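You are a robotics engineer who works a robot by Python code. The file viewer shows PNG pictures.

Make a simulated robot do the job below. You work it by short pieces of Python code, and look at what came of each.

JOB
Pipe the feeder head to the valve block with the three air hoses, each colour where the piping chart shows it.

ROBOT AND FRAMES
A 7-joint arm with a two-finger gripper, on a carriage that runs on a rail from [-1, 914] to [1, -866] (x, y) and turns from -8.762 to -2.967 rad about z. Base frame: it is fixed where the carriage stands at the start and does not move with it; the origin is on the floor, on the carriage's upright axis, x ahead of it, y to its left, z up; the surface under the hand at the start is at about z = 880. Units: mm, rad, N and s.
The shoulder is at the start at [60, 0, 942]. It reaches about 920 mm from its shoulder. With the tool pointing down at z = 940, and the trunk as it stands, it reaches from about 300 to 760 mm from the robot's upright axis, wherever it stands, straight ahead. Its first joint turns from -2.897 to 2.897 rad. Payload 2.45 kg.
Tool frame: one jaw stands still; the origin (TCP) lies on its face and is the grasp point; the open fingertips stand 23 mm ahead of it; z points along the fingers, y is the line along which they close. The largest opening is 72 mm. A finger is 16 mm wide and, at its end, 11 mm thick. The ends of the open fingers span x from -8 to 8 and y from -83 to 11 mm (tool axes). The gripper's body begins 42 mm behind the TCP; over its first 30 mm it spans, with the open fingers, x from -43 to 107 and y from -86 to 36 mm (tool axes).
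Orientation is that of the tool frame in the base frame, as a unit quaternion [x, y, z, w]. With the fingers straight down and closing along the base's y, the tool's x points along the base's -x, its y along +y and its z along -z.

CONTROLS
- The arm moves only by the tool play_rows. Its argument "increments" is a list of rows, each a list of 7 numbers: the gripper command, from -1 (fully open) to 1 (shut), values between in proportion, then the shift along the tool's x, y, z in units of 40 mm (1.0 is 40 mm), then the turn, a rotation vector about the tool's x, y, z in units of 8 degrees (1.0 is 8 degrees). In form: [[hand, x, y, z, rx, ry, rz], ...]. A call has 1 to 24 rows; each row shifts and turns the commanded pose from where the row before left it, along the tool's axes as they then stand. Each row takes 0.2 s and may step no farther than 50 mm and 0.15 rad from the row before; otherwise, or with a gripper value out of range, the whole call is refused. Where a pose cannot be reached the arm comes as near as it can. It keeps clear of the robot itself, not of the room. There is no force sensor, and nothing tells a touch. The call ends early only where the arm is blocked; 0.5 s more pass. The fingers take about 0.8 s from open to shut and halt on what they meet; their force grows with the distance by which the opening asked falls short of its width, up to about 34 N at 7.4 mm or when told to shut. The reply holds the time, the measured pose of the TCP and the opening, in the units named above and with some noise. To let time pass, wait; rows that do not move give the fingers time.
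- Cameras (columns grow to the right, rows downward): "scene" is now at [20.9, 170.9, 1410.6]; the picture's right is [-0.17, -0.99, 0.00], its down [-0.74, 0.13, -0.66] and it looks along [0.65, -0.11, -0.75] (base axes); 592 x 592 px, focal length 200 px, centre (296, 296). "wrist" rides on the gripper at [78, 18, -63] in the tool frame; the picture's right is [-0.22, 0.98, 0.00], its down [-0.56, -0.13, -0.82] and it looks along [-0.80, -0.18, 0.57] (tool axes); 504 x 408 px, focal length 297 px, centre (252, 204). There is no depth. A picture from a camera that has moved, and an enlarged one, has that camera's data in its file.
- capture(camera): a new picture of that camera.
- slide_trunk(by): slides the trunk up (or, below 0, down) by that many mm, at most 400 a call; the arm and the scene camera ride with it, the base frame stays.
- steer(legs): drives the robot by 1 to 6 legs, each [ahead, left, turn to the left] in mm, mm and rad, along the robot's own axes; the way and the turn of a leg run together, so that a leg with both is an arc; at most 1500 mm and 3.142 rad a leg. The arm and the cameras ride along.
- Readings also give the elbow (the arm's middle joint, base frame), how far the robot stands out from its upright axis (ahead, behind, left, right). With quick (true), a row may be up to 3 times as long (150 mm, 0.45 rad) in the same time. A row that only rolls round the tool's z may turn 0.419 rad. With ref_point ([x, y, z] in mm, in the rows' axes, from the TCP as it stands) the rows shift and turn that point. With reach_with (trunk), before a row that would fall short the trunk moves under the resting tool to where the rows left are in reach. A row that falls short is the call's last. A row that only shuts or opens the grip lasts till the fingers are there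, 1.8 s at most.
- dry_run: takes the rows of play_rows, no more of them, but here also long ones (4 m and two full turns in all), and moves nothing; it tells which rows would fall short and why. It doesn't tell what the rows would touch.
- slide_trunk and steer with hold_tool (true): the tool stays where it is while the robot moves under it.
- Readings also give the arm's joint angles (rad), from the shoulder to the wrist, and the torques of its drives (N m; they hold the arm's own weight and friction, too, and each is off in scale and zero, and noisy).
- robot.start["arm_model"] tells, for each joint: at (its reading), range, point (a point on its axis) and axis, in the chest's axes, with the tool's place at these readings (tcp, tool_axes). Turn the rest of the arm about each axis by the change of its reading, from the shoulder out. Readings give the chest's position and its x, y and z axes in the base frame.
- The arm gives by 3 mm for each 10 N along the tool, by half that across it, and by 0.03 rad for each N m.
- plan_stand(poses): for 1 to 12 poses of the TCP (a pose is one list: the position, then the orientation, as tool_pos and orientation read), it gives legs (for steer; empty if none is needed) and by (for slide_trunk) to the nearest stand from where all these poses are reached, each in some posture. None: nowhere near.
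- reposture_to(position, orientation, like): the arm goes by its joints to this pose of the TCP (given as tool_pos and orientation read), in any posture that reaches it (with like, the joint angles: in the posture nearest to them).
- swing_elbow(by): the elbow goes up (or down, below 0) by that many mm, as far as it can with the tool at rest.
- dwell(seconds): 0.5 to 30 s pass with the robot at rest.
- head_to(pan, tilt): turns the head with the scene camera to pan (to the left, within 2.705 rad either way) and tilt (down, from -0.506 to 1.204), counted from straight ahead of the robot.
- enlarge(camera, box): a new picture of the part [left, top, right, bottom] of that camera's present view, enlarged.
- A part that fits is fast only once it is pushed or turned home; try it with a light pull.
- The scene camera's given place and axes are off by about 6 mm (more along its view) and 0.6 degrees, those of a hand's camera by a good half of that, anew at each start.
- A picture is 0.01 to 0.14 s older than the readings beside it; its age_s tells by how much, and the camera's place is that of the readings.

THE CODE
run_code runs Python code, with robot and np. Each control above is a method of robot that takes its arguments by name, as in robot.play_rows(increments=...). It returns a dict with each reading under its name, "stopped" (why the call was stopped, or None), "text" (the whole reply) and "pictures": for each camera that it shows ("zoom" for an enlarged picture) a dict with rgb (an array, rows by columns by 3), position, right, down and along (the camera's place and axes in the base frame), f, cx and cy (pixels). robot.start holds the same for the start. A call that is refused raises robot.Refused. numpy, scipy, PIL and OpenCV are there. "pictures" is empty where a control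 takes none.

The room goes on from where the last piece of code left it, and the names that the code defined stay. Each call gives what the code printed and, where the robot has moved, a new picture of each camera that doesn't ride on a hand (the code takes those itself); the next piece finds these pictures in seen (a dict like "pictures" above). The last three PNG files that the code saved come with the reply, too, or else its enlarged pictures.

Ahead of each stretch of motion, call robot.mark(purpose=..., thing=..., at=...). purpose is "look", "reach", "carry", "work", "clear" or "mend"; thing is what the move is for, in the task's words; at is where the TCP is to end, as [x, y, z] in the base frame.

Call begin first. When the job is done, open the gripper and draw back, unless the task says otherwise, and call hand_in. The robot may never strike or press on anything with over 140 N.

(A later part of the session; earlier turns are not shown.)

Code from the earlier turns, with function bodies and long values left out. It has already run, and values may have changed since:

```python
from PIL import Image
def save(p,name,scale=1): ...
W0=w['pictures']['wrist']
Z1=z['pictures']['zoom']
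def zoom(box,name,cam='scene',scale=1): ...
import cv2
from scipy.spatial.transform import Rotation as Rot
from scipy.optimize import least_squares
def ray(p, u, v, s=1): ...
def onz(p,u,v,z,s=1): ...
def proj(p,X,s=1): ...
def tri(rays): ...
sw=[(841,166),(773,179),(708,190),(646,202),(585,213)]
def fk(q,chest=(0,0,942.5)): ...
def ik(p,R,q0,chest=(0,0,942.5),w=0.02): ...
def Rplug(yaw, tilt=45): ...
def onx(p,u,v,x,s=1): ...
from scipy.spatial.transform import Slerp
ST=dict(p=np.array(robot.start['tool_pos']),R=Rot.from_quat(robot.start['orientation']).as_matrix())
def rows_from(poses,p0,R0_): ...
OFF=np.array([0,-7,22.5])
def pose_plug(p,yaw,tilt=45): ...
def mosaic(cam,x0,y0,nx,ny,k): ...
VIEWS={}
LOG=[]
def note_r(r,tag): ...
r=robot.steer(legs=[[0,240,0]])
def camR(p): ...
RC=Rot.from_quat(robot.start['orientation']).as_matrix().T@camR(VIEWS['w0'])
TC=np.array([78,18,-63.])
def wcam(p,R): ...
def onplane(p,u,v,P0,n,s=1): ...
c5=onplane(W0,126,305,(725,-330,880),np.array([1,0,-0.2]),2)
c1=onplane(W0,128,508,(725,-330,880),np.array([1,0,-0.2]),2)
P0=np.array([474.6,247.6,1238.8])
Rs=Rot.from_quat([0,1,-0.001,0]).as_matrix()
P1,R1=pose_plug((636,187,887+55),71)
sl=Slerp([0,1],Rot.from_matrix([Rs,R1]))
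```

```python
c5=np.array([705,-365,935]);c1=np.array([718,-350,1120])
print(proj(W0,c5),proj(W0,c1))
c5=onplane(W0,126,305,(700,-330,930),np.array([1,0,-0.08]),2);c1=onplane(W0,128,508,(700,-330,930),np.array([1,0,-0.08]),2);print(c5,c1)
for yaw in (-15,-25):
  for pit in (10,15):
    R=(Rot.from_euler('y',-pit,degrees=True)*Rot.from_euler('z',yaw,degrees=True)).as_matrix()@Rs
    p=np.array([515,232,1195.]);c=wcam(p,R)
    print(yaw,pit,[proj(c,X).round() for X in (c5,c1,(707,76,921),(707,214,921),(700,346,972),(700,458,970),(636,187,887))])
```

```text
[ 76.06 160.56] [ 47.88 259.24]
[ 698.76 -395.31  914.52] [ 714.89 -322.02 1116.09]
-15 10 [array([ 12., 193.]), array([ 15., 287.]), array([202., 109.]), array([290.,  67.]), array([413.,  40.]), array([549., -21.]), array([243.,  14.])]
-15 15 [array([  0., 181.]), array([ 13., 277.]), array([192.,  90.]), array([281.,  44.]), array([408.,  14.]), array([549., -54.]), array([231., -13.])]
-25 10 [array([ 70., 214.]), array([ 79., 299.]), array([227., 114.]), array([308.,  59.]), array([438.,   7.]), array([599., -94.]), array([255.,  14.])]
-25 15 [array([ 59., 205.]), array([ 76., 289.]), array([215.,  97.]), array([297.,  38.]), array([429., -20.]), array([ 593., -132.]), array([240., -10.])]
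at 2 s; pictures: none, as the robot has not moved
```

```python
def gcmd(gap): return float(np.clip(1-2*gap/72.,-1,1))
def path(way,vmax=35.,wmax=0.13,nmin=1,ease=True):
    """way: list of (p,R,g) starting with the present pose; returns poses per row, corners rounded, eased"""
    P=np.array([w[0] for w in way],float);Rr=Rot.from_matrix([w[1] for w in way]);G=np.array([w[2] for w in way],float)
    seg=[max(np.linalg.norm(P[i+1]-P[i])/vmax,(Rr[i+1]*Rr[i].inv()).magnitude()/wmax,1e-3) for i in range(len(P)-1)]
    T=np.r_[0,np.cumsum(seg)];L=T[-1]
    n=max(nmin,int(np.ceil(L+(1.0 if ease and L>1 else 0))))
    w=np.ones(n)
    if ease and n>2: w[0]=w[-1]=0.5
    ts=np.cumsum(w)/w.sum()*L;ts[-1]=L
    sl=Slerp(T,Rr)
    return [(np.array([np.interp(t,T,P[:,k]) for k in range(3)]),sl(min(t,L)).as_matrix(),np.interp(t,T,G)) for t in ts]
POSES=[]
def sense(r,tag):
    note_r(r,tag)
    w=robot.capture(camera='wrist')['pictures']['wrist']
    POSES.append((tag,np.array(r['tool_pos']),Rot.from_quat(r['orientation']).as_matrix(),np.array(w['position']),camR(w),np.array(r['joint angles']),np.array(r['chest position'])))
    R=camR(w)@RC.T;p=np.array(w['position'])-R@TC
    ST['mp']=p;ST['mR']=R;ST['w']=w
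    print('   cam-based tcp',p,'cmd',ST['p'],'diff',p-ST['p'],'rot diff mrad',Rot.from_matrix(R@ST['R'].T).as_rotvec()*1000)
def go(way,tag,dry=False,**kw):
    ps=path([(ST['p'],ST['R'],ST['g'])]+way,**kw)
    if dry:
        out=[]
        return len(ps),robot.dry_run(increments=rows_from(ps[:24] if len(ps)<=24 else ps[1::2][:23]+[ps[-1]],ST['p'],ST['R']))['text']
    for i in range(0,len(ps),24):
        part=ps[i:i+24]
        r=robot.play_rows(increments=rows_from(part,ST['p'],ST['R']))
        ST['p'],ST['R'],ST['g']=part[-1]
        if r['stopped']: print(r['text']);break
    sense(r,tag);return r
w=VIEWS['w1'];ST['R']=camR(w)@RC.T;ST['p']=w['position']-ST['R']@TC;ST['g']=-1
for tag,rd,v in (('start',robot.start,VIEWS['w0']),('steer',LOG[0][1],VIEWS['w1'])):
    POSES.append((tag,np.array(rd['tool_pos']),Rot.from_quat(rd['orientation']).as_matrix(),np.array(v['position']),camR(v),np.array(rd['joint angles']),np.array(rd['chest position'])))
RA=(Rot.from_euler('y',-17,degrees=True)*Rot.from_euler('z',-24,degrees=True)).as_matrix()@Rs
robot.mark(purpose='reach',thing='red air hose, far plug',at=[628,170,903])
r=go([((520,228,1218),RA,gcmd(24))],'A')
VIEWS['w2']=mosaic('wrist',0,0,4,3,4);save(VIEWS['w2'],'w2.png',0.7)
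```

```text
A stopped: None t 3.4 pos [522.8, 230.4, 1219.1] ori [0.206, 0.967, 0.032, 0.144] gap 23.6
   q [-0.061, 0.119, -0.106, 1.414, -0.435, 1.564, -0.084] tau [-0.98, -12.67, 0.4, -11.71, -0.23, -0.21, -0.04] elbow [145.9, 242.6, 1341.6] base [3.1, 239.5, -0.003] chest [-0.2, 241.6, 942.5]
   cam-based tcp [ 518.99  229.49 1216.93] cmd [ 520.  228. 1218.] diff [-1.01  1.49 -1.07] rot diff mrad [ 1.94 -0.77  1.22]
at 3 s; pictures: scene, w2.png
```

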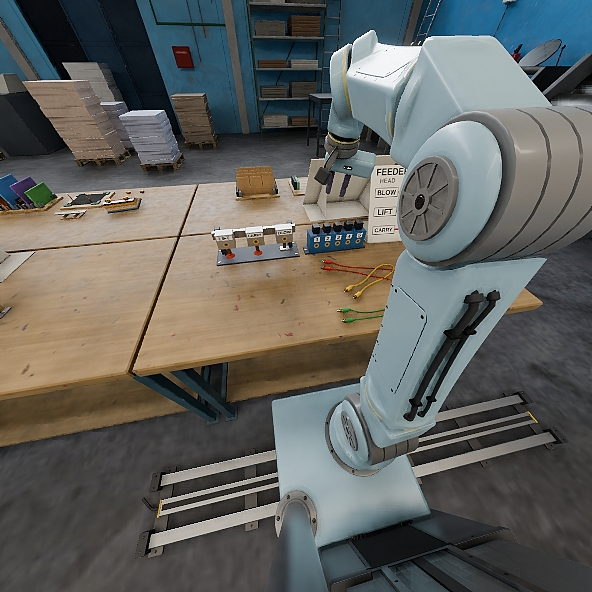

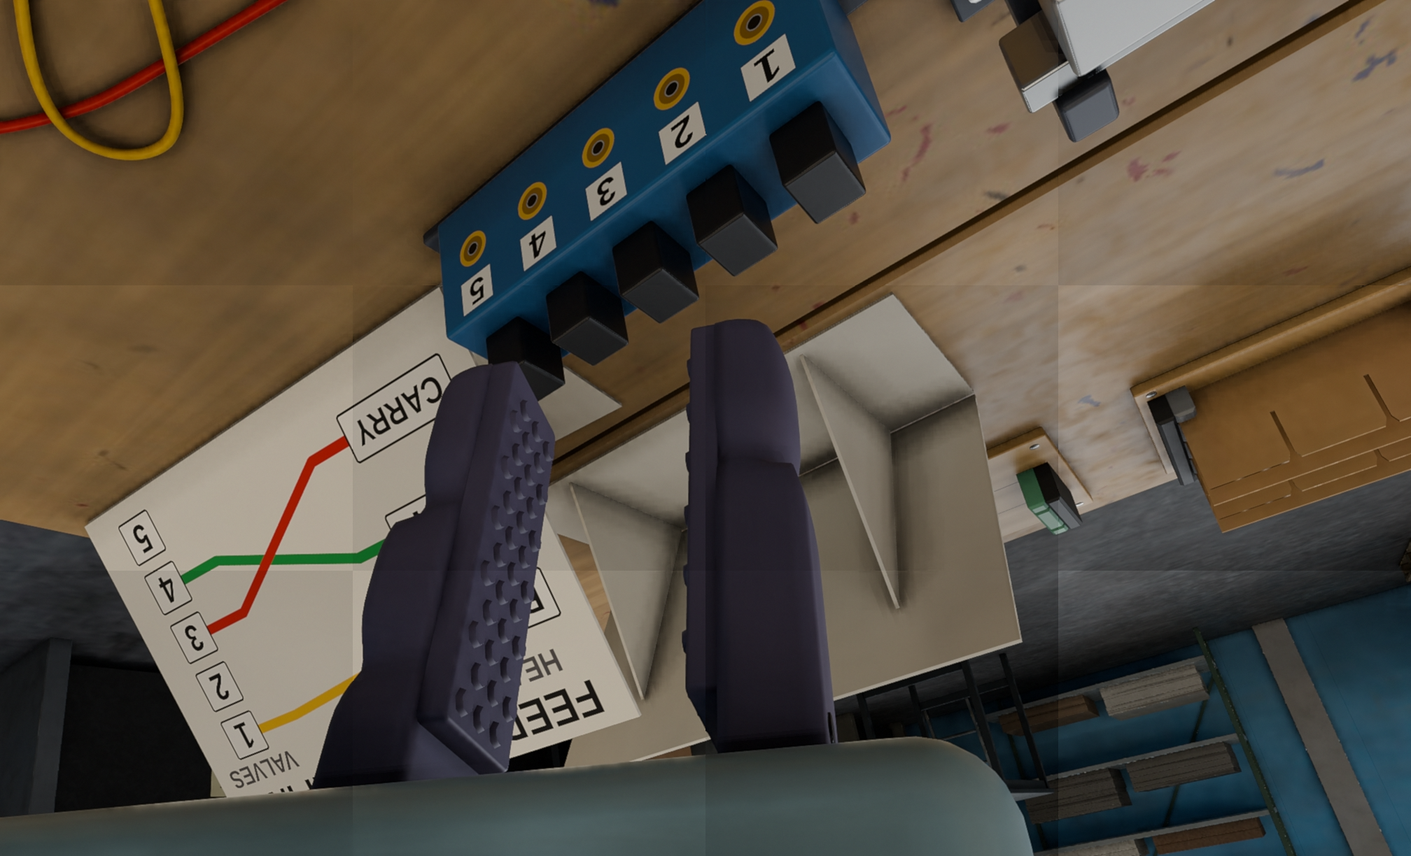

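```python
sl=Slerp([0,1],Rot.from_matrix([ST['R'],R1]))
PB=np.array([572,195,1085.]);RB=sl(0.52).as_matrix()
print([proj(wcam(PB,RB),X).round() for X in ((707,76,921),(707,214,921),(700,346,972),(636,187,887),(597,198,887))])
print(go([(PB,RB,gcmd(24))],'B',dry=True))
r=go([(PB,RB,gcmd(24))],'B')
VIEWS['w3']=mosaic('wrist',0,0,4,3,4);save(VIEWS['w3'],'w3.png',0.7)
```

```text
[array([324., 207.]), array([369.,  76.]), array([ 509., -195.]), array([275.,  90.]), array([236.,  72.])]
(8, 'every row is in reach')
B stopped: None t 5.5 pos [573.6, 195.4, 1085.3] ori [0.539, 0.818, 0.194, -0.052] gap 23.6
   q [0.091, 0.374, -0.195, 1.489, 0.042, 1.545, 0.304] tau [-0.4, -17.32, -0.25, -11.48, 0.63, 0.27, -0.01] elbow [241.7, 217.3, 1307.1] base [3.1, 239.5, -0.003] chest [-0.1, 241.6, 942.5]
   cam-based tcp [ 572.78  195.08 1084.76] cmd [ 572.  195. 1085.] diff [ 0.78  0.08 -0.24] rot diff mrad [0.11 2.13 1.06]
at 6 s; pictures: scene, w3.png
```

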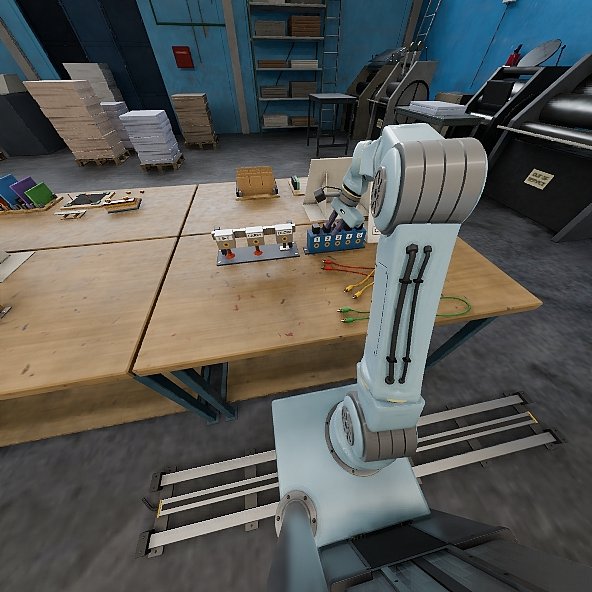

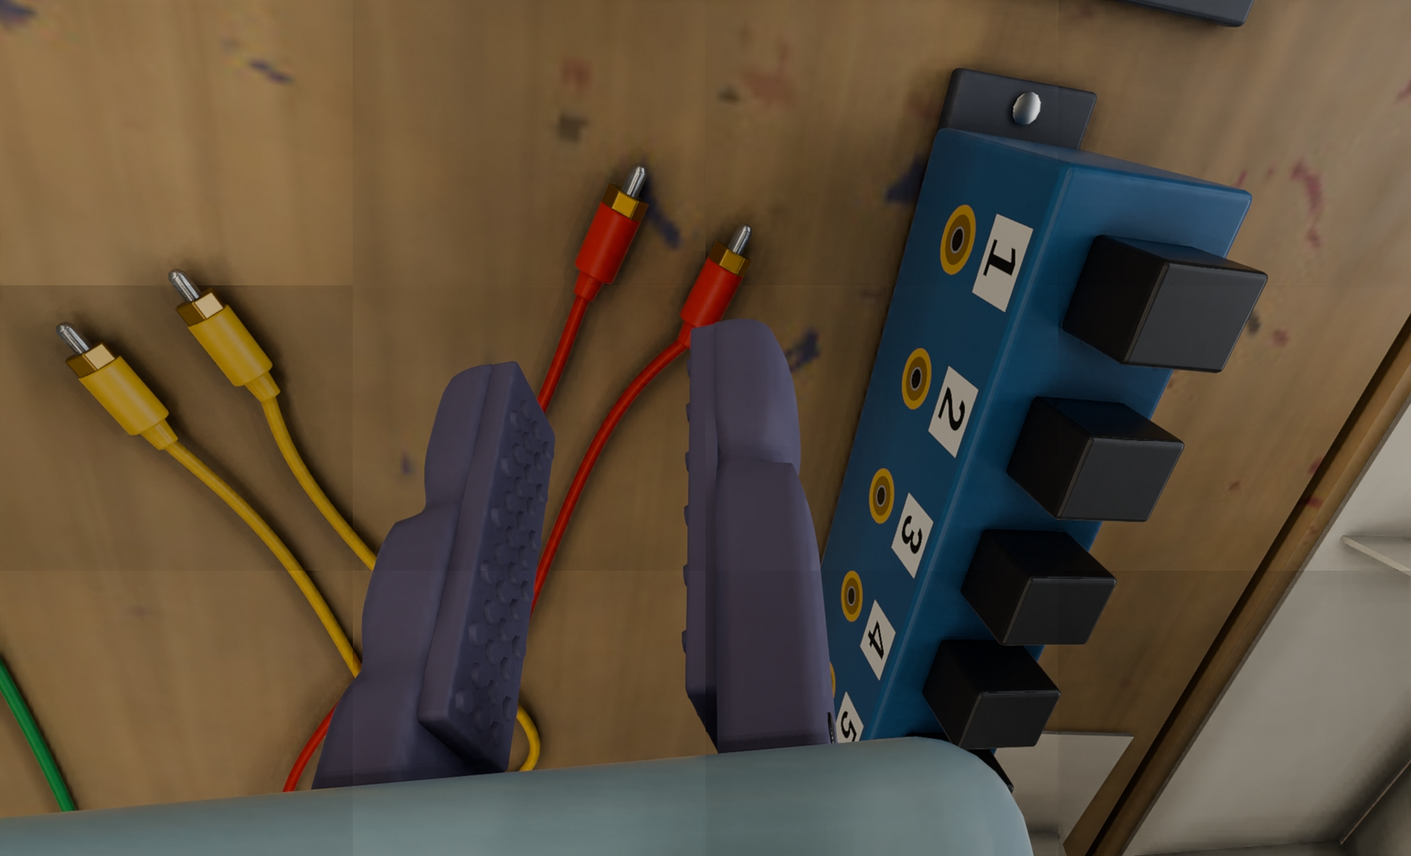

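```python
P1,R1=pose_plug((631,186,887+45),71)
print(go([(P1,R1,gcmd(24))],'C',dry=True))
r=go([(P1,R1,gcmd(24))],'C')
VIEWS['w4']=mosaic('wrist',0,0,4,3,4);save(VIEWS['w4'],'w4.png',0.7)
VIEWS['s4']=mosaic('scene',170,180,3,2,6);save(VIEWS['s4'],'s4.png',0.8)
```

```text
(8, 'every row is in reach')
C stopped: None t 7.8 pos [634.6, 169.7, 945.7] ori [0.751, 0.537, 0.313, -0.225] gap 23.6
   q [0.209, 0.684, -0.223, 1.532, 0.585, 1.471, 0.585] tau [-1.13, -20.74, -0.42, -10.27, 0.95, 0.62, 0.07] elbow [338.0, 171.6, 1232.4] base [3.1, 239.5, -0.003] chest [-0.3, 241.6, 942.5]
   cam-based tcp [633.56 168.75 946.17] cmd [632.44 168.68 947.91] diff [ 1.13  0.07 -1.74] rot diff mrad [ 4.79 -0.26  2.86]
at 8 s; pictures: scene, w4.png, s4.png
```

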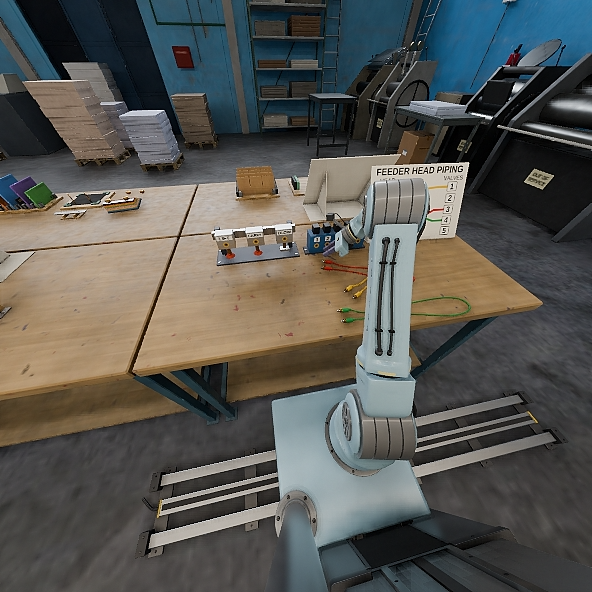

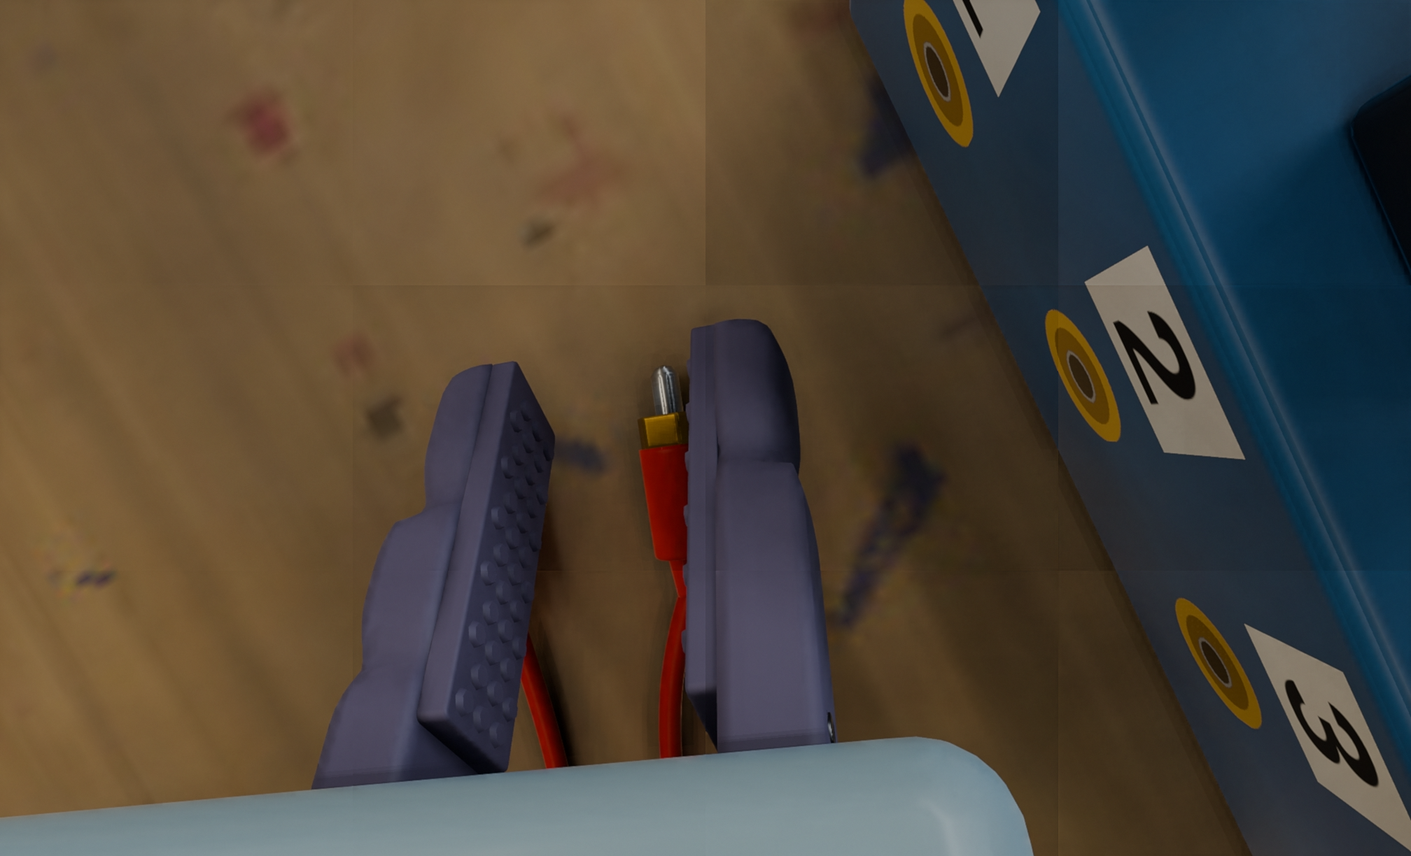

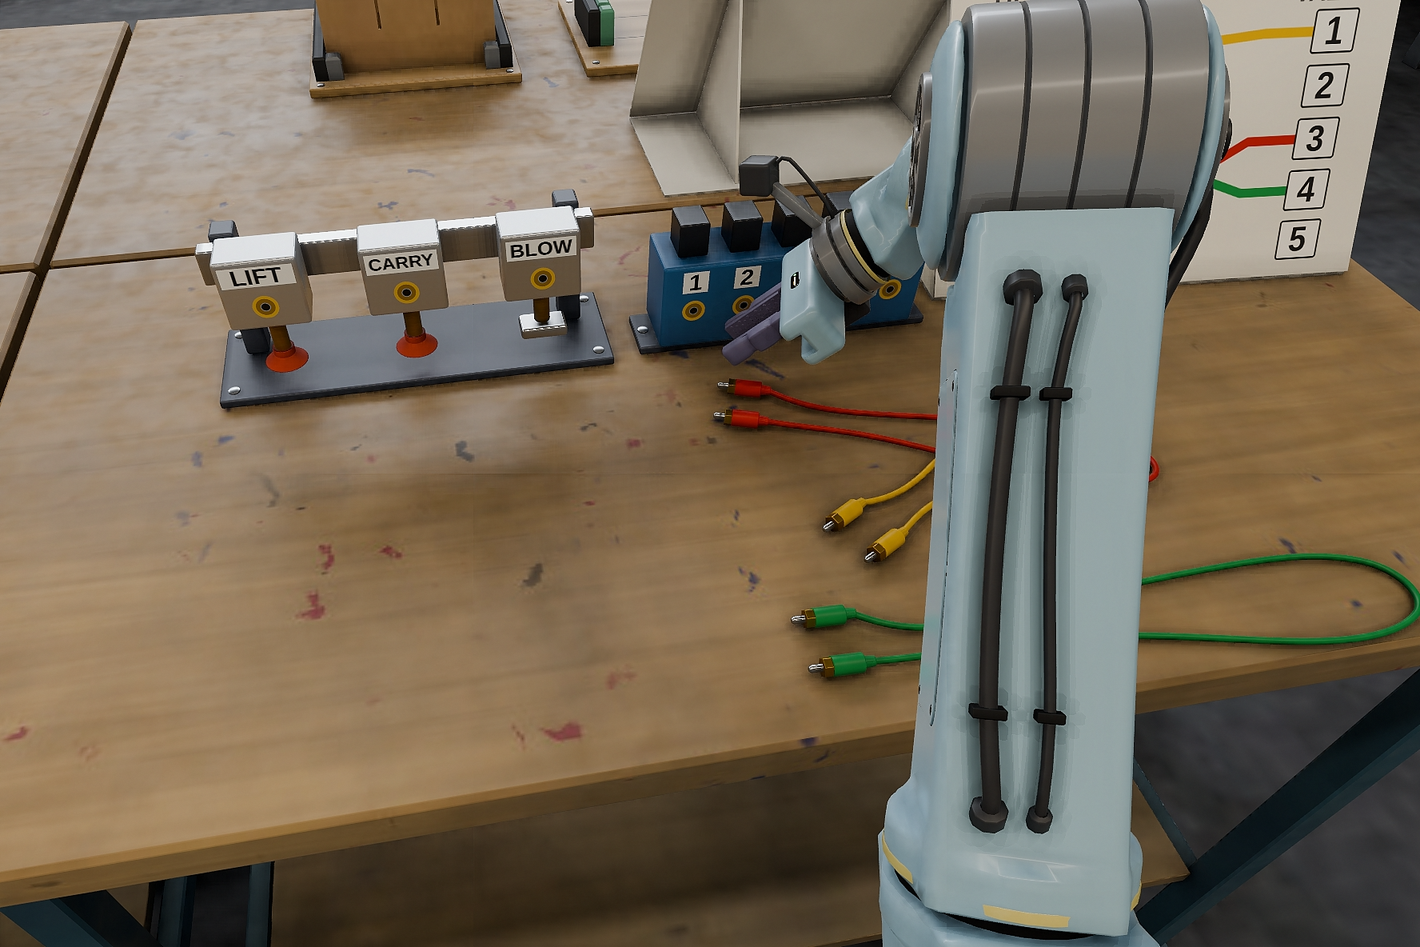

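```python
def crop(p,box,name,sc=2,pts=(),grid=50):
    x0,y0,x1,y1=[int(b) for b in box]
    im=p['rgb'][max(y0,0):y1,max(x0,0):x1].astype(float);im=np.clip(255*(im/255)**0.7,0,255).astype(np.uint8)
    x0=max(x0,0);y0=max(y0,0)
    im=cv2.resize(im,None,fx=sc,fy=sc,interpolation=cv2.INTER_CUBIC)
    if grid:
        for x in range((x0//grid+1)*grid,x1,grid): cv2.line(im,(int((x-x0)*sc),0),(int((x-x0)*sc),8),(255,255,255),1);cv2.putText(im,str(x),(int((x-x0)*sc)+2,18),0,0.4,(255,255,255),1)
        for y in range((y0//grid+1)*grid,y1,grid): cv2.line(im,(0,int((y-y0)*sc)),(8,int((y-y0)*sc)),(255,255,255),1);cv2.putText(im,str(y),(10,int((y-y0)*sc)+4),0,0.4,(255,255,255),1)
    for q in pts:
        c=(int(round(((q[0]-x0)*sc-0.5)*16)),int(round(((q[1]-y0)*sc-0.5)*16)))
        cv2.circle(im,c,24,(0,255,255),-1,cv2.LINE_AA,4)
    if name: Image.fromarray(im).save(name)
    return im
def tcam(p,Rc=None,Tc=None):
    Rc=RC if Rc is None else Rc;Tc=TC if Tc is None else Tc
    return dict(position=Tc,right=Rc[:,0],down=Rc[:,1],along=Rc[:,2],f=p['f'],cx=p['cx'],cy=p['cy'])
c=tcam(VIEWS['w4'])
def fpts(c,ys): return [proj(c,(x,y,z)) for y in ys for x in (-8,8) for z in (23,13,3,-7,-17)]
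crop(VIEWS['w4'],(550,420,1200,1130),'a.png',1.6,fpts(c,(0,-23.6)))
crop(VIEWS['w1'],(0,560,450,1200),'b.png',1.8,fpts(c,(-72,)))
```

```text
at 8 s; pictures: a.png, b.png
```

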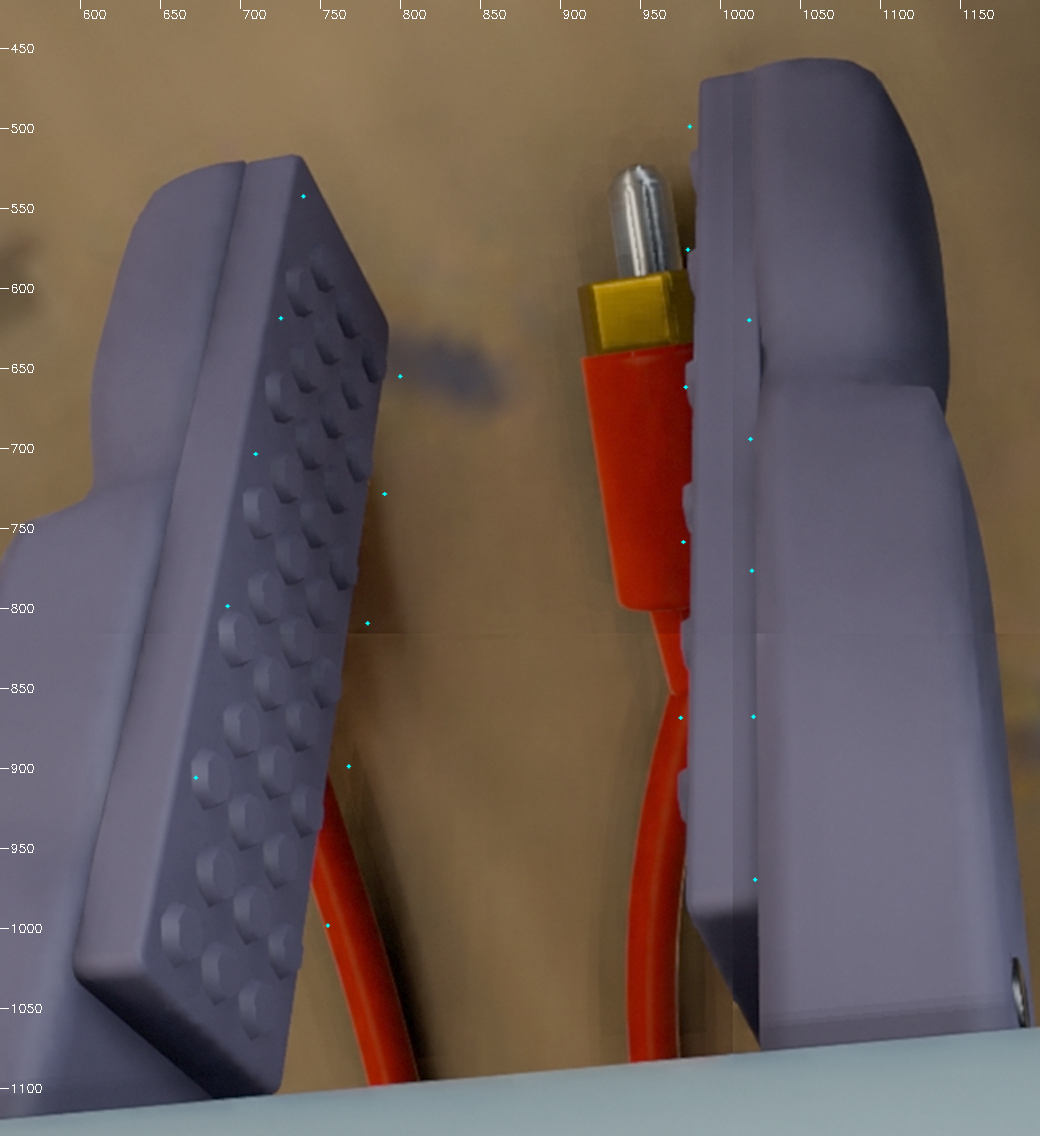

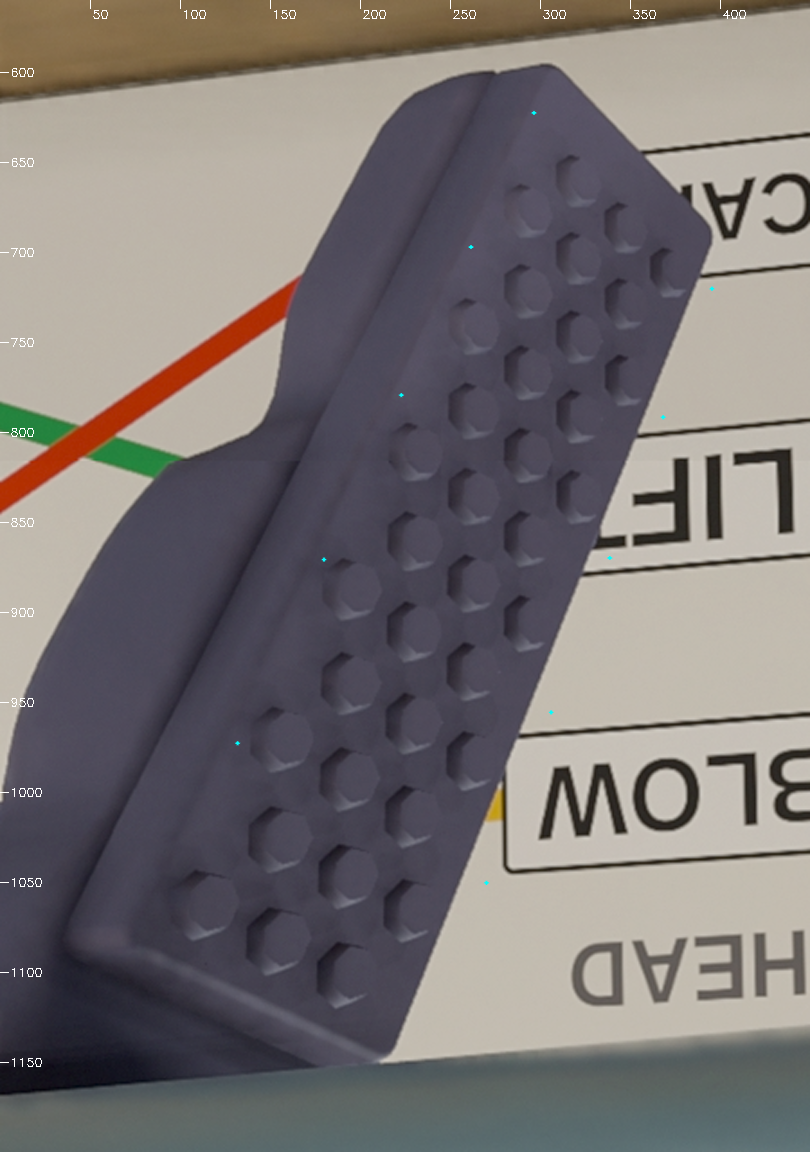

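```python
from scipy.sparse import lil_matrix
def equalize(m):
    if 'eq' in m: return m['eq']
    W,H=(592,592) if m['cam']=='scene' else (504,408)
    im=np.log(m['rgb'].astype(np.float32)+4);ny,nx=im.shape[0]//H,im.shape[1]//W
    A=[];b=[]
    for j in range(ny):
        for i in range(nx):
            if i+1<nx:
                a=np.zeros(nx*ny);a[j*nx+i]=1;a[j*nx+i+1]=-1;A.append(a);b.append(np.median((im[j*H:(j+1)*H,(i+1)*W:(i+1)*W+2]-im[j*H:(j+1)*H,(i+1)*W-2:(i+1)*W]).reshape(-1,3),0))
            if j+1<ny:
                a=np.zeros(nx*ny);a[j*nx+i]=1;a[(j+1)*nx+i]=-1;A.append(a);b.append(np.median((im[(j+1)*H:(j+1)*H+2,i*W:(i+1)*W]-im[(j+1)*H-2:(j+1)*H,i*W:(i+1)*W]).reshape(-1,3),0))
    A.append(np.ones(nx*ny));b.append(np.zeros(3))
    g=np.linalg.lstsq(np.array(A),np.array(b),rcond=None)[0]
    for j in range(ny):
        for i in range(nx): im[j*H:(j+1)*H,i*W:(i+1)*W]+=g[j*nx+i].astype(np.float32)
    m['eq']=im;return im
def projN(c,X):
    d=np.asarray(X,float)-c['position'];a=d@c['along']
    return np.stack([c['cx']+c['f']*(d@c['right'])/a,c['cy']+c['f']*(d@c['down'])/a],-1),a
def rectify(c,img,O,e1,e2,h1,h2,res):
    a=np.arange(-h1,h1+1e-6,res);b=np.arange(-h2,h2+1e-6,res)
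    X=np.array(O,float)+a[None,:,None]*np.array(e1,float)+b[:,None,None]*np.array(e2,float)
    uv,d=projN(c,X);uv=(uv-0.5).astype(np.float32)
    ok=(d>0)&(uv[...,0]>=0)&(uv[...,1]>=0)&(uv[...,0]<=img.shape[1]-1)&(uv[...,1]<=img.shape[0]-1)
    return cv2.remap(img,uv[...,0],uv[...,1],cv2.INTER_LINEAR,borderMode=cv2.BORDER_REPLICATE),ok,uv
def mkcam(v,pos,R): return dict(position=pos,right=R[:,0],down=R[:,1],along=R[:,2],f=v['f'],cx=v['cx'],cy=v['cy'])
CAM={k:mkcam(v,np.array(v['position']),camR(v)) for k,v in VIEWS.items()}
SOCK={'v1':(705,212,922),'v2':(705,166,922),'v3':(705,120,922),'v4':(705,74,922),'v5':(705,28,922),'BLOW':(700,344,972),'CARRY':(700,456,972),'LIFT':(700,568,972)}
PTS={k:np.array(v,float) for k,v in SOCK.items()}
def ring_obs(vk,name,half=24,res=0.15,dbg=None):
    c=CAM[vk];v=VIEWS[vk];O=PTS[name];e1=np.array([0,-1.,0]);e2=np.array([0,0,-1.])
    if (O-c['position'])[0]<8: return None
    im,ok,uv=rectify(c,v['rgb'],O,e1,e2,half,half,res)
    f=im.astype(np.float32)+3
    y=(0.5*(f[...,0]+f[...,1])-f[...,2])/(f.sum(-1)/3)   # yellowness
    y=cv2.GaussianBlur(y,(0,0),1.0)
    m=((y>0.95)&ok).astype(np.uint8)
    cs,_=cv2.findContours(m,cv2.RETR_EXTERNAL,cv2.CHAIN_APPROX_NONE)
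    best=None
    for cn in cs:
        (x0,y0),r=cv2.minEnclosingCircle(cn)
        if 8<r*res<13 and cv2.contourArea(cn)*res*res>170:
            d=np.hypot(x0*res-half,y0*res-half)
            if best is None or d<best[0]: best=(d,x0,y0,r)
    if best is None: return None
    _,x0,y0,r=best
    # linear-light edge search on R+G-2B
    g=cv2.GaussianBlur((f[...,0]+f[...,1]-2*f[...,2]),(0,0),0.8)
    for it in range(2):
        th=np.linspace(0,2*np.pi,120,endpoint=False);rr=r+np.arange(-1.4,1.4,0.05)/res
        mx=(x0+np.cos(th)[:,None]*rr).astype(np.float32);my=(y0+np.sin(th)[:,None]*rr).astype(np.float32)
        pr=cv2.remap(g,mx,my,cv2.INTER_LINEAR);okk=cv2.remap(ok.astype(np.float32),mx,my,cv2.INTER_LINEAR).min(1)>0.99
        gr=-np.gradient(pr,axis=1);gr=np.clip(gr-0.3*gr.max(1,keepdims=True),0,None)
        amp=pr[:,:10].max(1)-pr[:,-5:].mean(1);good=okk&(amp>0.5*np.median(amp))
        re=(gr*rr).sum(1)/(gr.sum(1)+1e-9)
        ex=(x0+np.cos(th)*re)[good];ey=(y0+np.sin(th)*re)[good]
        if good.sum()<60: return None
        def fe(p):
            dx=ex-p[0];dy=ey-p[1];a=np.arctan2(dy,dx);return np.hypot(dx,dy)-p[2]-p[3]*np.cos(2*a)-p[4]*np.sin(2*a)
        s=least_squares(fe,[x0,y0,r,0,0],loss='soft_l1',f_scale=0.5);x0,y0,r=s.x[:3]
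    X=O+e1*(x0*res-half)+e2*(y0*res-half)
    if dbg is not None: dbg.append(im)
    return proj(c,X),r*res,s.x[3:]*res,np.median(np.abs(s.fun))*res,int(good.sum()),X
OBS={}
def find_rings(vks,half=24,pr=True):
    for vk in vks:
        for n in SOCK:
            o=ring_obs(vk,n,half)
            if o is not None and o[3]<0.15:
                OBS[(vk,n)]=(o[0],0.35 if o[4]>105 else 1.0)
                if pr: print(vk,n,o[0],'r %.2f'%o[1],o[2],'%.3f'%o[3],o[4],o[5])
find_rings(list(VIEWS))
```

```text
s0 v1 [871.23 426.98] r 10.24 [ 0.01 -0.05] 0.022 120 [705.   213.93 921.42]
s0 v2 [938.43 419.64] r 10.23 [-0.02 -0.05] 0.021 120 [705.   167.98 921.89]
s0 v3 [1004.74  412.38] r 10.21 [-0.01 -0.04] 0.018 120 [705.   122.11 922.36]
s0 v4 [1070.2  405.2] r 10.19 [-0.   -0.04] 0.020 120 [705.    76.3  922.85]
s0 v5 [1134.76  398.11] r 10.19 [ 0.01 -0.04] 0.019 120 [705.    30.6  923.34]
s0 BLOW [651.33 388.09] r 10.11 [ 0.02 -0.06] 0.024 120 [700.   345.95 971.28]
s0 CARRY [467.45 407.07] r 10.13 [ 0.03 -0.06] 0.026 120 [700.   458.41 970.23]
s0 LIFT [276.84 426.82] r 10.14 [ 0.05 -0.07] 0.022 120 [700.   571.39 969.13]
s1 v1 [866.3  388.68] r 10.17 [-0.03 -0.03] 0.022 120 [705.   210.01 923.88]
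s1 v2 [928.96 381.88] r 10.16 [-0.02 -0.03] 0.017 120 [705.   164.46 924.36]
s1 v3 [990.77 375.15] r 10.14 [-0.01 -0.03] 0.018 120 [705.   119.03 924.85]
s1 v4 [1051.81  368.51] r 10.14 [-0.03 -0.03] 0.016 120 [705.    73.68 925.35]
s1 v5 [1112.09  361.96] r 10.12 [-0.01 -0.03] 0.021 120 [705.    28.4  925.84]
s1 BLOW [677.74 348.59] r 10.06 [-0.02 -0.04] 0.023 120 [700.   342.5  973.43]
s1 CARRY [507.47 366.04] r 10.07 [-0.01 -0.04] 0.022 120 [700.   453.91 972.35]
s1 LIFT [331.22 384.16] r 10.10 [ 0.01 -0.06] 0.022 120 [700.   565.84 971.23]
w1 BLOW [1381.16  475.97] r 10.30 [0.05 0.01] 0.027 83 [700.   336.28 954.38]
w1 CARRY [1724.5   417.04] r 10.32 [0.03 0.01] 0.030 81 [700.   451.3  954.09]
s4 v1 [867.51 388.55] r 10.18 [-0.03 -0.04] 0.021 120 [705.   209.55 923.89]
s4 v5 [1113.33  361.93] r 10.07 [-0.03 -0.05] 0.027 108 [705.    27.83 925.71]
s4 BLOW [679.03 348.41] r 10.05 [-0.02 -0.04] 0.021 120 [700.   342.06 973.52]
s4 CARRY [508.74 365.84] r 10.08 [-0.01 -0.04] 0.022 120 [700.   453.51 972.48]
s4 LIFT [332.53 383.89] r 10.10 [ 0.01 -0.06] 0.024 120 [700.   565.43 971.43]
at 8 s; pictures: none, as the robot has not moved
```

```python
seed={'w0':[(np.array(p)*2) for p in sw],'w1':[None]+[np.array(p)/0.6 for p in ((541,286),(477,297),(415,309),(355,320))],
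'w2':[np.array(p)/0.7 for p in ((754,22),(671,89),(597,148),(532,201),(472,248))],
'w3':[np.array(p)/0.7 for p in ((957,239),(915,378),(881,495),(851,596))],
'w4':[np.array(p)/0.7 for p in ((937,71),(1081,374),(1217,662))]}
for vk,l in seed.items():
    for i,p in enumerate(l):
        if p is not None: OBS[(vk,'v%d'%(i+1))]=(p,1.5)
FING=[ # (uv, sx, end(+1 tip,-1 rear), jaw index)
 ((738.1,516.3),1,1,1),((793.8,621.9),-1,1,1),((639.4,1023.8),1,-1,1),((724.4,1104.4),-1,-1,1),
 ((987.5,469.4),1,1,0),((978.8,988.8),1,-1,0),
 ((307.2,594.4),1,1,2),((396.7,689.4),-1,1,2),((71,1081),1,-1,2),((216.7,1151),-1,-1,2)]
TABLE=set();STATE={}
def ba(verbose=True):
    vks=[k for k in VIEWS if any(o[0]==k for o in OBS)]
    names=sorted({o[1] for o in OBS});cnt={n:sum(o[1]==n for o in OBS) for n in names};names=[n for n in names if cnt[n]>=2]
    iv={k:20+6*i for i,k in enumerate(vks)};n0=20+6*len(vks);ip={n:n0+3*i for i,n in enumerate(names)}
    x=np.zeros(n0+3*len(names));x[:20]=STATE.get('g',np.r_[np.zeros(12),880,8,-23,0.5,0,0,0,0])
    for k in vks: x[iv[k]:iv[k]+6]=STATE.get(k,np.zeros(6))
    for n in names: x[ip[n]:ip[n]+3]=PTS[n]
    byv={k:[n for n in names if (k,n) in OBS] for k in vks}
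    UV={k:np.array([OBS[(k,n)][0] for n in byv[k]]) for k in vks};SG={k:np.array([OBS[(k,n)][1] for n in byv[k]]) for k in vks}
    IX={k:np.array([[ip[n],ip[n]+1,ip[n]+2] for n in byv[k]]) for k in vks};R0s={k:camR(VIEWS[k]) for k in vks}
    tz=np.array([ip[n]+2 for n in names if n in TABLE],int)
    def cam_of(x,k):
        v=VIEWS[k];R=R0s[k];pos=np.array(v['position'],float);d=x[iv[k]:iv[k]+6]
        m=x[0:6] if v['cam']=='wrist' else x[6:12]
        piv=pos-R@RC.T@TC if v['cam']=='wrist' else pos
        dR=Rot.from_rotvec(d[3:]/1000).as_matrix();pos=piv+dR@(pos-piv)+d[:3];R=dR@R
        return mkcam(v,pos+R@m[:3],R@Rot.from_rotvec(m[3:]/1000).as_matrix())
    def hand(x): return RC@Rot.from_rotvec(x[3:6]/1000).as_matrix(),TC+RC@x[:3]
    def res(x,split=False):
        out=[]
        for k in vks:
            out.append(((projN(cam_of(x,k),x[IX[k]])[0]-UV[k])/SG[k][:,None]).ravel())
        nobs=len(out)
        out=[np.sign(o)*np.sqrt(2*4*(np.sqrt(1+(o/2)**2)-1)) for o in out] if not split else out
        c=tcam(VIEWS['w4'],*hand(x))
        F=np.array([(sx*x[13],[x[15],-23.6-x[16]-x[15],-72-x[17]-x[15]][j],23+x[18] if e>0 else x[14]) for _,sx,e,j in FING])
        out.append(((projN(c,F)[0]-np.array([f[0] for f in FING]))/1.5).ravel())
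        out.append(x[:12]/np.array([3.5]*3+[6]*3+[6]*3+[10]*3))
        out.append((x[12:20]-np.array([880,8,-23,.5,0,0,0,0]))/np.array([10,.4,1.5,.3,.4,.4,.4,1]))
        for k in vks: out.append(x[iv[k]:iv[k]+6]/np.array([.8]*3+[1.2]*3))
        out.append((x[tz]-x[12])/0.05)
        return out if split else np.concatenate(out)
    parts=res(x,True);S=lil_matrix((sum(len(p) for p in parts),len(x)),dtype=int);r0=0
    for k in vks:
        m=0 if VIEWS[k]['cam']=='wrist' else 6
        for n in byv[k]:
            S[r0:r0+2,m:m+6]=1;S[r0:r0+2,iv[k]:iv[k]+6]=1;S[r0:r0+2,ip[n]:ip[n]+3]=1;r0+=2
    S[r0:r0+2*len(FING),:6]=1;S[r0:r0+2*len(FING),13:20]=1;r0+=2*len(FING)
    for i in range(n0): S[r0+i,i]=1
    r0+=n0
    for i,t in enumerate(tz): S[r0+i,t]=1;S[r0+i,12]=1
    from scipy.optimize._numdiff import approx_derivative,group_columns
    S=S.tocsr();grp=group_columns(S)
    for it in range(25):
        f=res(x);J=approx_derivative(res,x,method='2-point',abs_step=1e-4,f0=f,sparsity=(S,grp))
        H=(J.T@J).toarray();dx=-np.linalg.solve(H+1e-9*np.eye(len(x)),J.T@f);a=1
        while (res(x+a*dx)**2).sum()>(f**2).sum() and a>1e-3:a/=2
        x=x+a*dx
        if np.abs(a*dx).max()<2e-3:break
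    sd=np.sqrt(np.diag(np.linalg.inv(H)))
    STATE['g']=x[:20].copy();STATE['hand']=hand(x);STATE['zt']=x[12]
    for k in vks: STATE[k]=x[iv[k]:iv[k]+6].copy();CAM[k]=cam_of(x,k)
    for n in names: PTS[n]=x[ip[n]:ip[n]+3].copy()
    parts=res(x,True);STATE['res']={(k,n):np.hypot(*p.reshape(-1,2)[i]) for k,p in zip(vks,parts) for i,n in enumerate(byv[k])}
    if verbose:
        print('iters',it,'wrist mount',x[:6],'sd',sd[:6]);print('scene mount',x[6:12]);print('table,finger',x[12:20],'sd',sd[12:15],'Tc',hand(x)[1])
        print('finger res',parts[len(vks)]*1.5)
        for k,p in zip(vks,parts): print(k,len(p)//2,'med %.2f max %.2f'%(np.median(np.abs(p)),np.abs(p).max()),STATE[k])
        for n in SOCK:
            if n in ip: print(n,PTS[n],sd[ip[n]:ip[n]+3])
ba(False);find_rings(list(VIEWS),16);ba()
```

```text
s0 v1 [871.23 426.99] r 10.05 [-0.02 -0.02] 0.021 120 [684.51 203.87 924.1 ]
s0 v2 [938.43 419.64] r 10.06 [-0.05 -0.02] 0.021 120 [684.72 158.88 924.  ]
s0 v3 [1004.74  412.38] r 10.05 [-0.03 -0.  ] 0.020 120 [684.88 113.87 923.94]
s0 v4 [1070.2  405.2] r 10.05 [-0.02  0.  ] 0.021 120 [684.97  68.86 923.94]
s0 v5 [1134.76  398.11] r 10.05 [-0.01  0.01] 0.016 120 [685.12  23.85 923.91]
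s0 BLOW [651.33 388.09] r 9.96 [-0.02 -0.03] 0.023 120 [684.26 333.8  971.26]
s0 CARRY [467.45 407.07] r 9.94 [-0.02 -0.04] 0.027 120 [683.81 443.69 971.45]
s0 LIFT [276.84 426.82] r 9.91 [-0.01 -0.06] 0.021 120 [683.41 553.57 971.56]
w0 v1 [1681.1   333.48] r 10.03 [ 0.   -0.02] 0.018 120 [684.51 203.42 924.92]
w0 v2 [1546.51  358.38] r 10.03 [-0.01 -0.02] 0.018 120 [684.72 158.65 924.8 ]
w0 v3 [1416.83  382.37] r 10.04 [-0.01 -0.01] 0.021 120 [684.88 113.83 924.73]
w0 v4 [1291.84  405.48] r 10.03 [-0.01 -0.01] 0.018 120 [684.97  68.97 924.75]
w0 v5 [1171.25  427.8 ] r 10.02 [-0.01 -0.01] 0.013 120 [685.12  24.1  924.72]
s1 v1 [866.3  388.68] r 10.05 [-0.05  0.01] 0.021 120 [684.51 203.89 924.12]
s1 v2 [928.96 381.88] r 10.04 [-0.02  0.02] 0.016 120 [684.72 158.86 924.02]
s1 v3 [990.77 375.15] r 10.04 [-0.01  0.02] 0.018 120 [684.88 113.86 923.96]
s1 v4 [1051.81  368.51] r 10.05 [-0.03  0.02] 0.020 120 [684.97  68.88 923.96]
s1 v5 [1112.08  361.96] r 10.04 [-0.01  0.02] 0.020 120 [685.12  23.88 923.91]
s1 BLOW [677.74 348.59] r 9.97 [-0.04  0.  ] 0.023 120 [684.26 333.8  971.24]
s1 CARRY [507.47 366.05] r 9.94 [-0.04 -0.01] 0.023 120 [683.81 443.7  971.43]
s1 LIFT [331.23 384.16] r 9.94 [-0.04 -0.03] 0.023 120 [683.41 553.57 971.56]
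w1 v2 [903.35 477.08] r 10.03 [-0.02 -0.01] 0.019 120 [684.72 159.14 924.76]
w1 v3 [795.93 496.86] r 10.02 [-0.02 -0.01] 0.018 120 [684.88 114.19 924.77]
w1 v4 [692.03 515.96] r 10.02 [-0.02 -0.01] 0.018 120 [684.97  69.28 924.87]
w1 v5 [591.5  534.47] r 10.02 [-0.02  0.01] 0.014 120 [685.12  24.34 924.9 ]
w1 BLOW [1381.16  475.98] r 9.88 [ 0.01 -0.01] 0.022 120 [684.26 333.91 971.39]
w1 CARRY [1724.51  417.09] r 9.89 [ 0.01 -0.02] 0.023 120 [683.81 443.68 971.41]
w2 v1 [1077.26   32.3 ] r 10.01 [ 0.01 -0.01] 0.017 100 [684.51 203.92 924.38]
w2 v2 [959.39 127.1 ] r 10.01 [ 0.   -0.02] 0.016 120 [684.72 159.03 924.33]
w2 v3 [854.37 211.56] r 10.00 [-0.   -0.01] 0.015 120 [684.88 114.11 924.35]
w2 v4 [760.27 287.26] r 10.01 [-0.   -0.01] 0.012 120 [684.97  69.23 924.47]
w2 v5 [675.45 355.49] r 10.01 [-0.01 -0.  ] 0.014 120 [685.12  24.31 924.5 ]
w3 v1 [1367.84  343.45] r 9.99 [-0.01 -0.01] 0.016 120 [684.51 203.49 924.95]
w3 v2 [1308.94  541.86] r 9.99 [-0.01 -0.01] 0.016 120 [684.72 158.69 924.73]
w3 v3 [1259.23  709.25] r 10.00 [-0.01 -0.01] 0.020 120 [684.88 113.83 924.58]
w3 v4 [1216.75  852.32] r 10.00 [-0.01 -0.01] 0.022 120 [684.97  69.01 924.57]
w4 v1 [1339.89  103.52] r 10.02 [ 0.04 -0.03] 0.022 94 [684.51 203.57 924.12]
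w4 v2 [1545.14  538.84] r 10.03 [ 0.02 -0.04] 0.017 120 [684.72 158.63 923.72]
w4 v3 [1737.51  946.78] r 10.04 [ 0.01 -0.05] 0.021 120 [684.88 113.46 923.5 ]
s4 v1 [867.51 388.55] r 10.05 [-0.04  0.01] 0.020 120 [684.51 203.88 924.12]
s4 v5 [1113.33  361.93] r 10.00 [-0.03  0.  ] 0.027 109 [685.12  23.83 923.85]
s4 BLOW [679.03 348.41] r 9.95 [-0.04 -0.  ] 0.022 120 [684.26 333.78 971.25]
s4 CARRY [508.74 365.84] r 9.95 [-0.04 -0.01] 0.021 120 [683.81 443.7  971.43]
s4 LIFT [332.53 383.89] r 9.94 [-0.03 -0.03] 0.022 120 [683.41 553.57 971.58]
iters 4 wrist mount [ 0.03  3.83 -1.5   6.7   1.68 -2.24] sd [0.26 0.38 0.72 1.78 1.68 1.18]
scene mount [ 2.99  3.41  1.09 -7.45  7.58  7.03]
table,finger [880.     7.56 -30.29   0.51   0.18  -0.28   0.51   0.  ] sd [10.    0.08  0.46] Tc [ 77.05  17.81 -67.  ]
finger res [-0.37 -0.82  0.04  1.72 -0.57  0.07  1.15 -0.96 -1.07  0.55  0.68 -0.49 -0.69  0.01  0.69 -0.56  0.12  2.15 -0.45 -1.53]
s0 8 med 0.05 max 0.24 [ 0.08  0.06  0.05  0.03 -0.18  0.14]
w0 5 med 0.04 max 0.22 [ 0.19  0.19  0.41  0.05 -0.33  0.36]
s1 8 med 0.05 max 0.11 [-0.1  -0.12 -0.    0.08  0.12 -0.4 ]
w1 6 med 0.09 max 0.21 [-0.45 -0.22 -0.75  0.37  0.7  -0.42]
w2 5 med 0.10 max 0.15 [ 0.25  0.25  0.04  0.4  -0.18 -0.18]
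w3 4 med 0.11 max 0.28 [-0.01  0.47  0.55 -0.27 -0.13  0.45]
w4 3 med 0.03 max 0.13 [ 0.07 -0.64 -0.19 -0.03  0.02 -0.19]
s4 5 med 0.02 max 0.05 [-0.02  0.02 -0.11 -0.11  0.17  0.11]
v1 [684.87 203.71 924.11] [0.61 0.53 1.02]
v2 [684.97 158.78 924.12] [0.6  0.54 1.01]
v3 [685.06 113.84 924.18] [0.61 0.56 1.  ]
v4 [685.13  68.91 924.25] [0.64 0.59 1.04]
v5 [685.21  23.97 924.35] [0.7  0.63 1.09]
BLOW [684.22 333.66 971.22] [0.96 0.62 1.17]
CARRY [683.9  443.47 971.15] [1.12 0.83 1.26]
LIFT [683.41 553.26 971.16] [1.72 1.15 1.58]
at 8 s; pictures: none, as the robot has not moved
```

```python
# mask of the hand in the wrist pictures (1x pixel coordinates)
def hand_mask(v):
    k=v['f']/296.75;H,W=v['rgb'].shape[:2]
    poly=np.array([(0,285),(100,280),(105,200),(145,120),(200,100),(295,100),(303,255),(345,255),(385,330),(395,408),(0,408)],float)
    if v.get('open'): poly=np.array([(0,140),(85,140),(105,175),(70,280),(238,262),(240,108),(292,108),(303,255),(345,255),(385,330),(395,408),(0,408)],float)
    poly=(poly-[252,204])*k+[v['cx'],v['cy']]
    m=np.ones((H,W),np.uint8);cv2.fillPoly(m,[poly.astype(np.int32)],0);return m
VIEWS['w0']['open']=VIEWS['w1']['open']=True
GX,GY,GH1,GH2,GR=520,300,260,420,0.5
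def topdown(vk,z=None):
    v=VIEWS[vk];z=STATE['zt'] if z is None else z
    e=equalize(v);im,ok,uv=rectify(CAM[vk],e,(GX,GY,z),(0,-1,0),(-1,0,0),GH2,GH1,GR)
    if v['cam']=='wrist': ok&=cv2.remap(hand_mask(v),uv[...,0],uv[...,1],cv2.INTER_NEAREST)>0
    return im,ok
def td_xy(u,v): return np.array([GX+GH1-v*GR,GY+GH2-u*GR])
ims=[]
for vk in ('s1','w1','w3','w4'):
    im,ok=topdown(vk,878);ims.append(cv2.resize(np.clip((np.exp(im)-4)*1.3*ok[...,None],0,255).astype(np.uint8),None,fx=0.45,fy=0.45,interpolation=cv2.INTER_AREA))
Image.fromarray(np.vstack([np.hstack(ims[:2]),np.hstack(ims[2:])])).save('a.png')
print(tri([ray(CAM['w4'],383/0.7,418/0.7),ray(CAM['w3'],570/0.7,126/0.7),ray(CAM['w1'],582/0.6,47/0.6)]))
print(tri([ray(CAM['w4'],540/0.7,232/0.7),ray(CAM['w3'],728/0.7,95/0.7)]))
```

```text
(array([567.95, 214.55, 878.93]), [0.1896135340403563, 0.3252085090365324, 0.5053677392281806])
(array([617.07, 230.3 , 877.93]), [0.24157910750307734, 0.24157910750328587])
at 8 s; pictures: a.png
```

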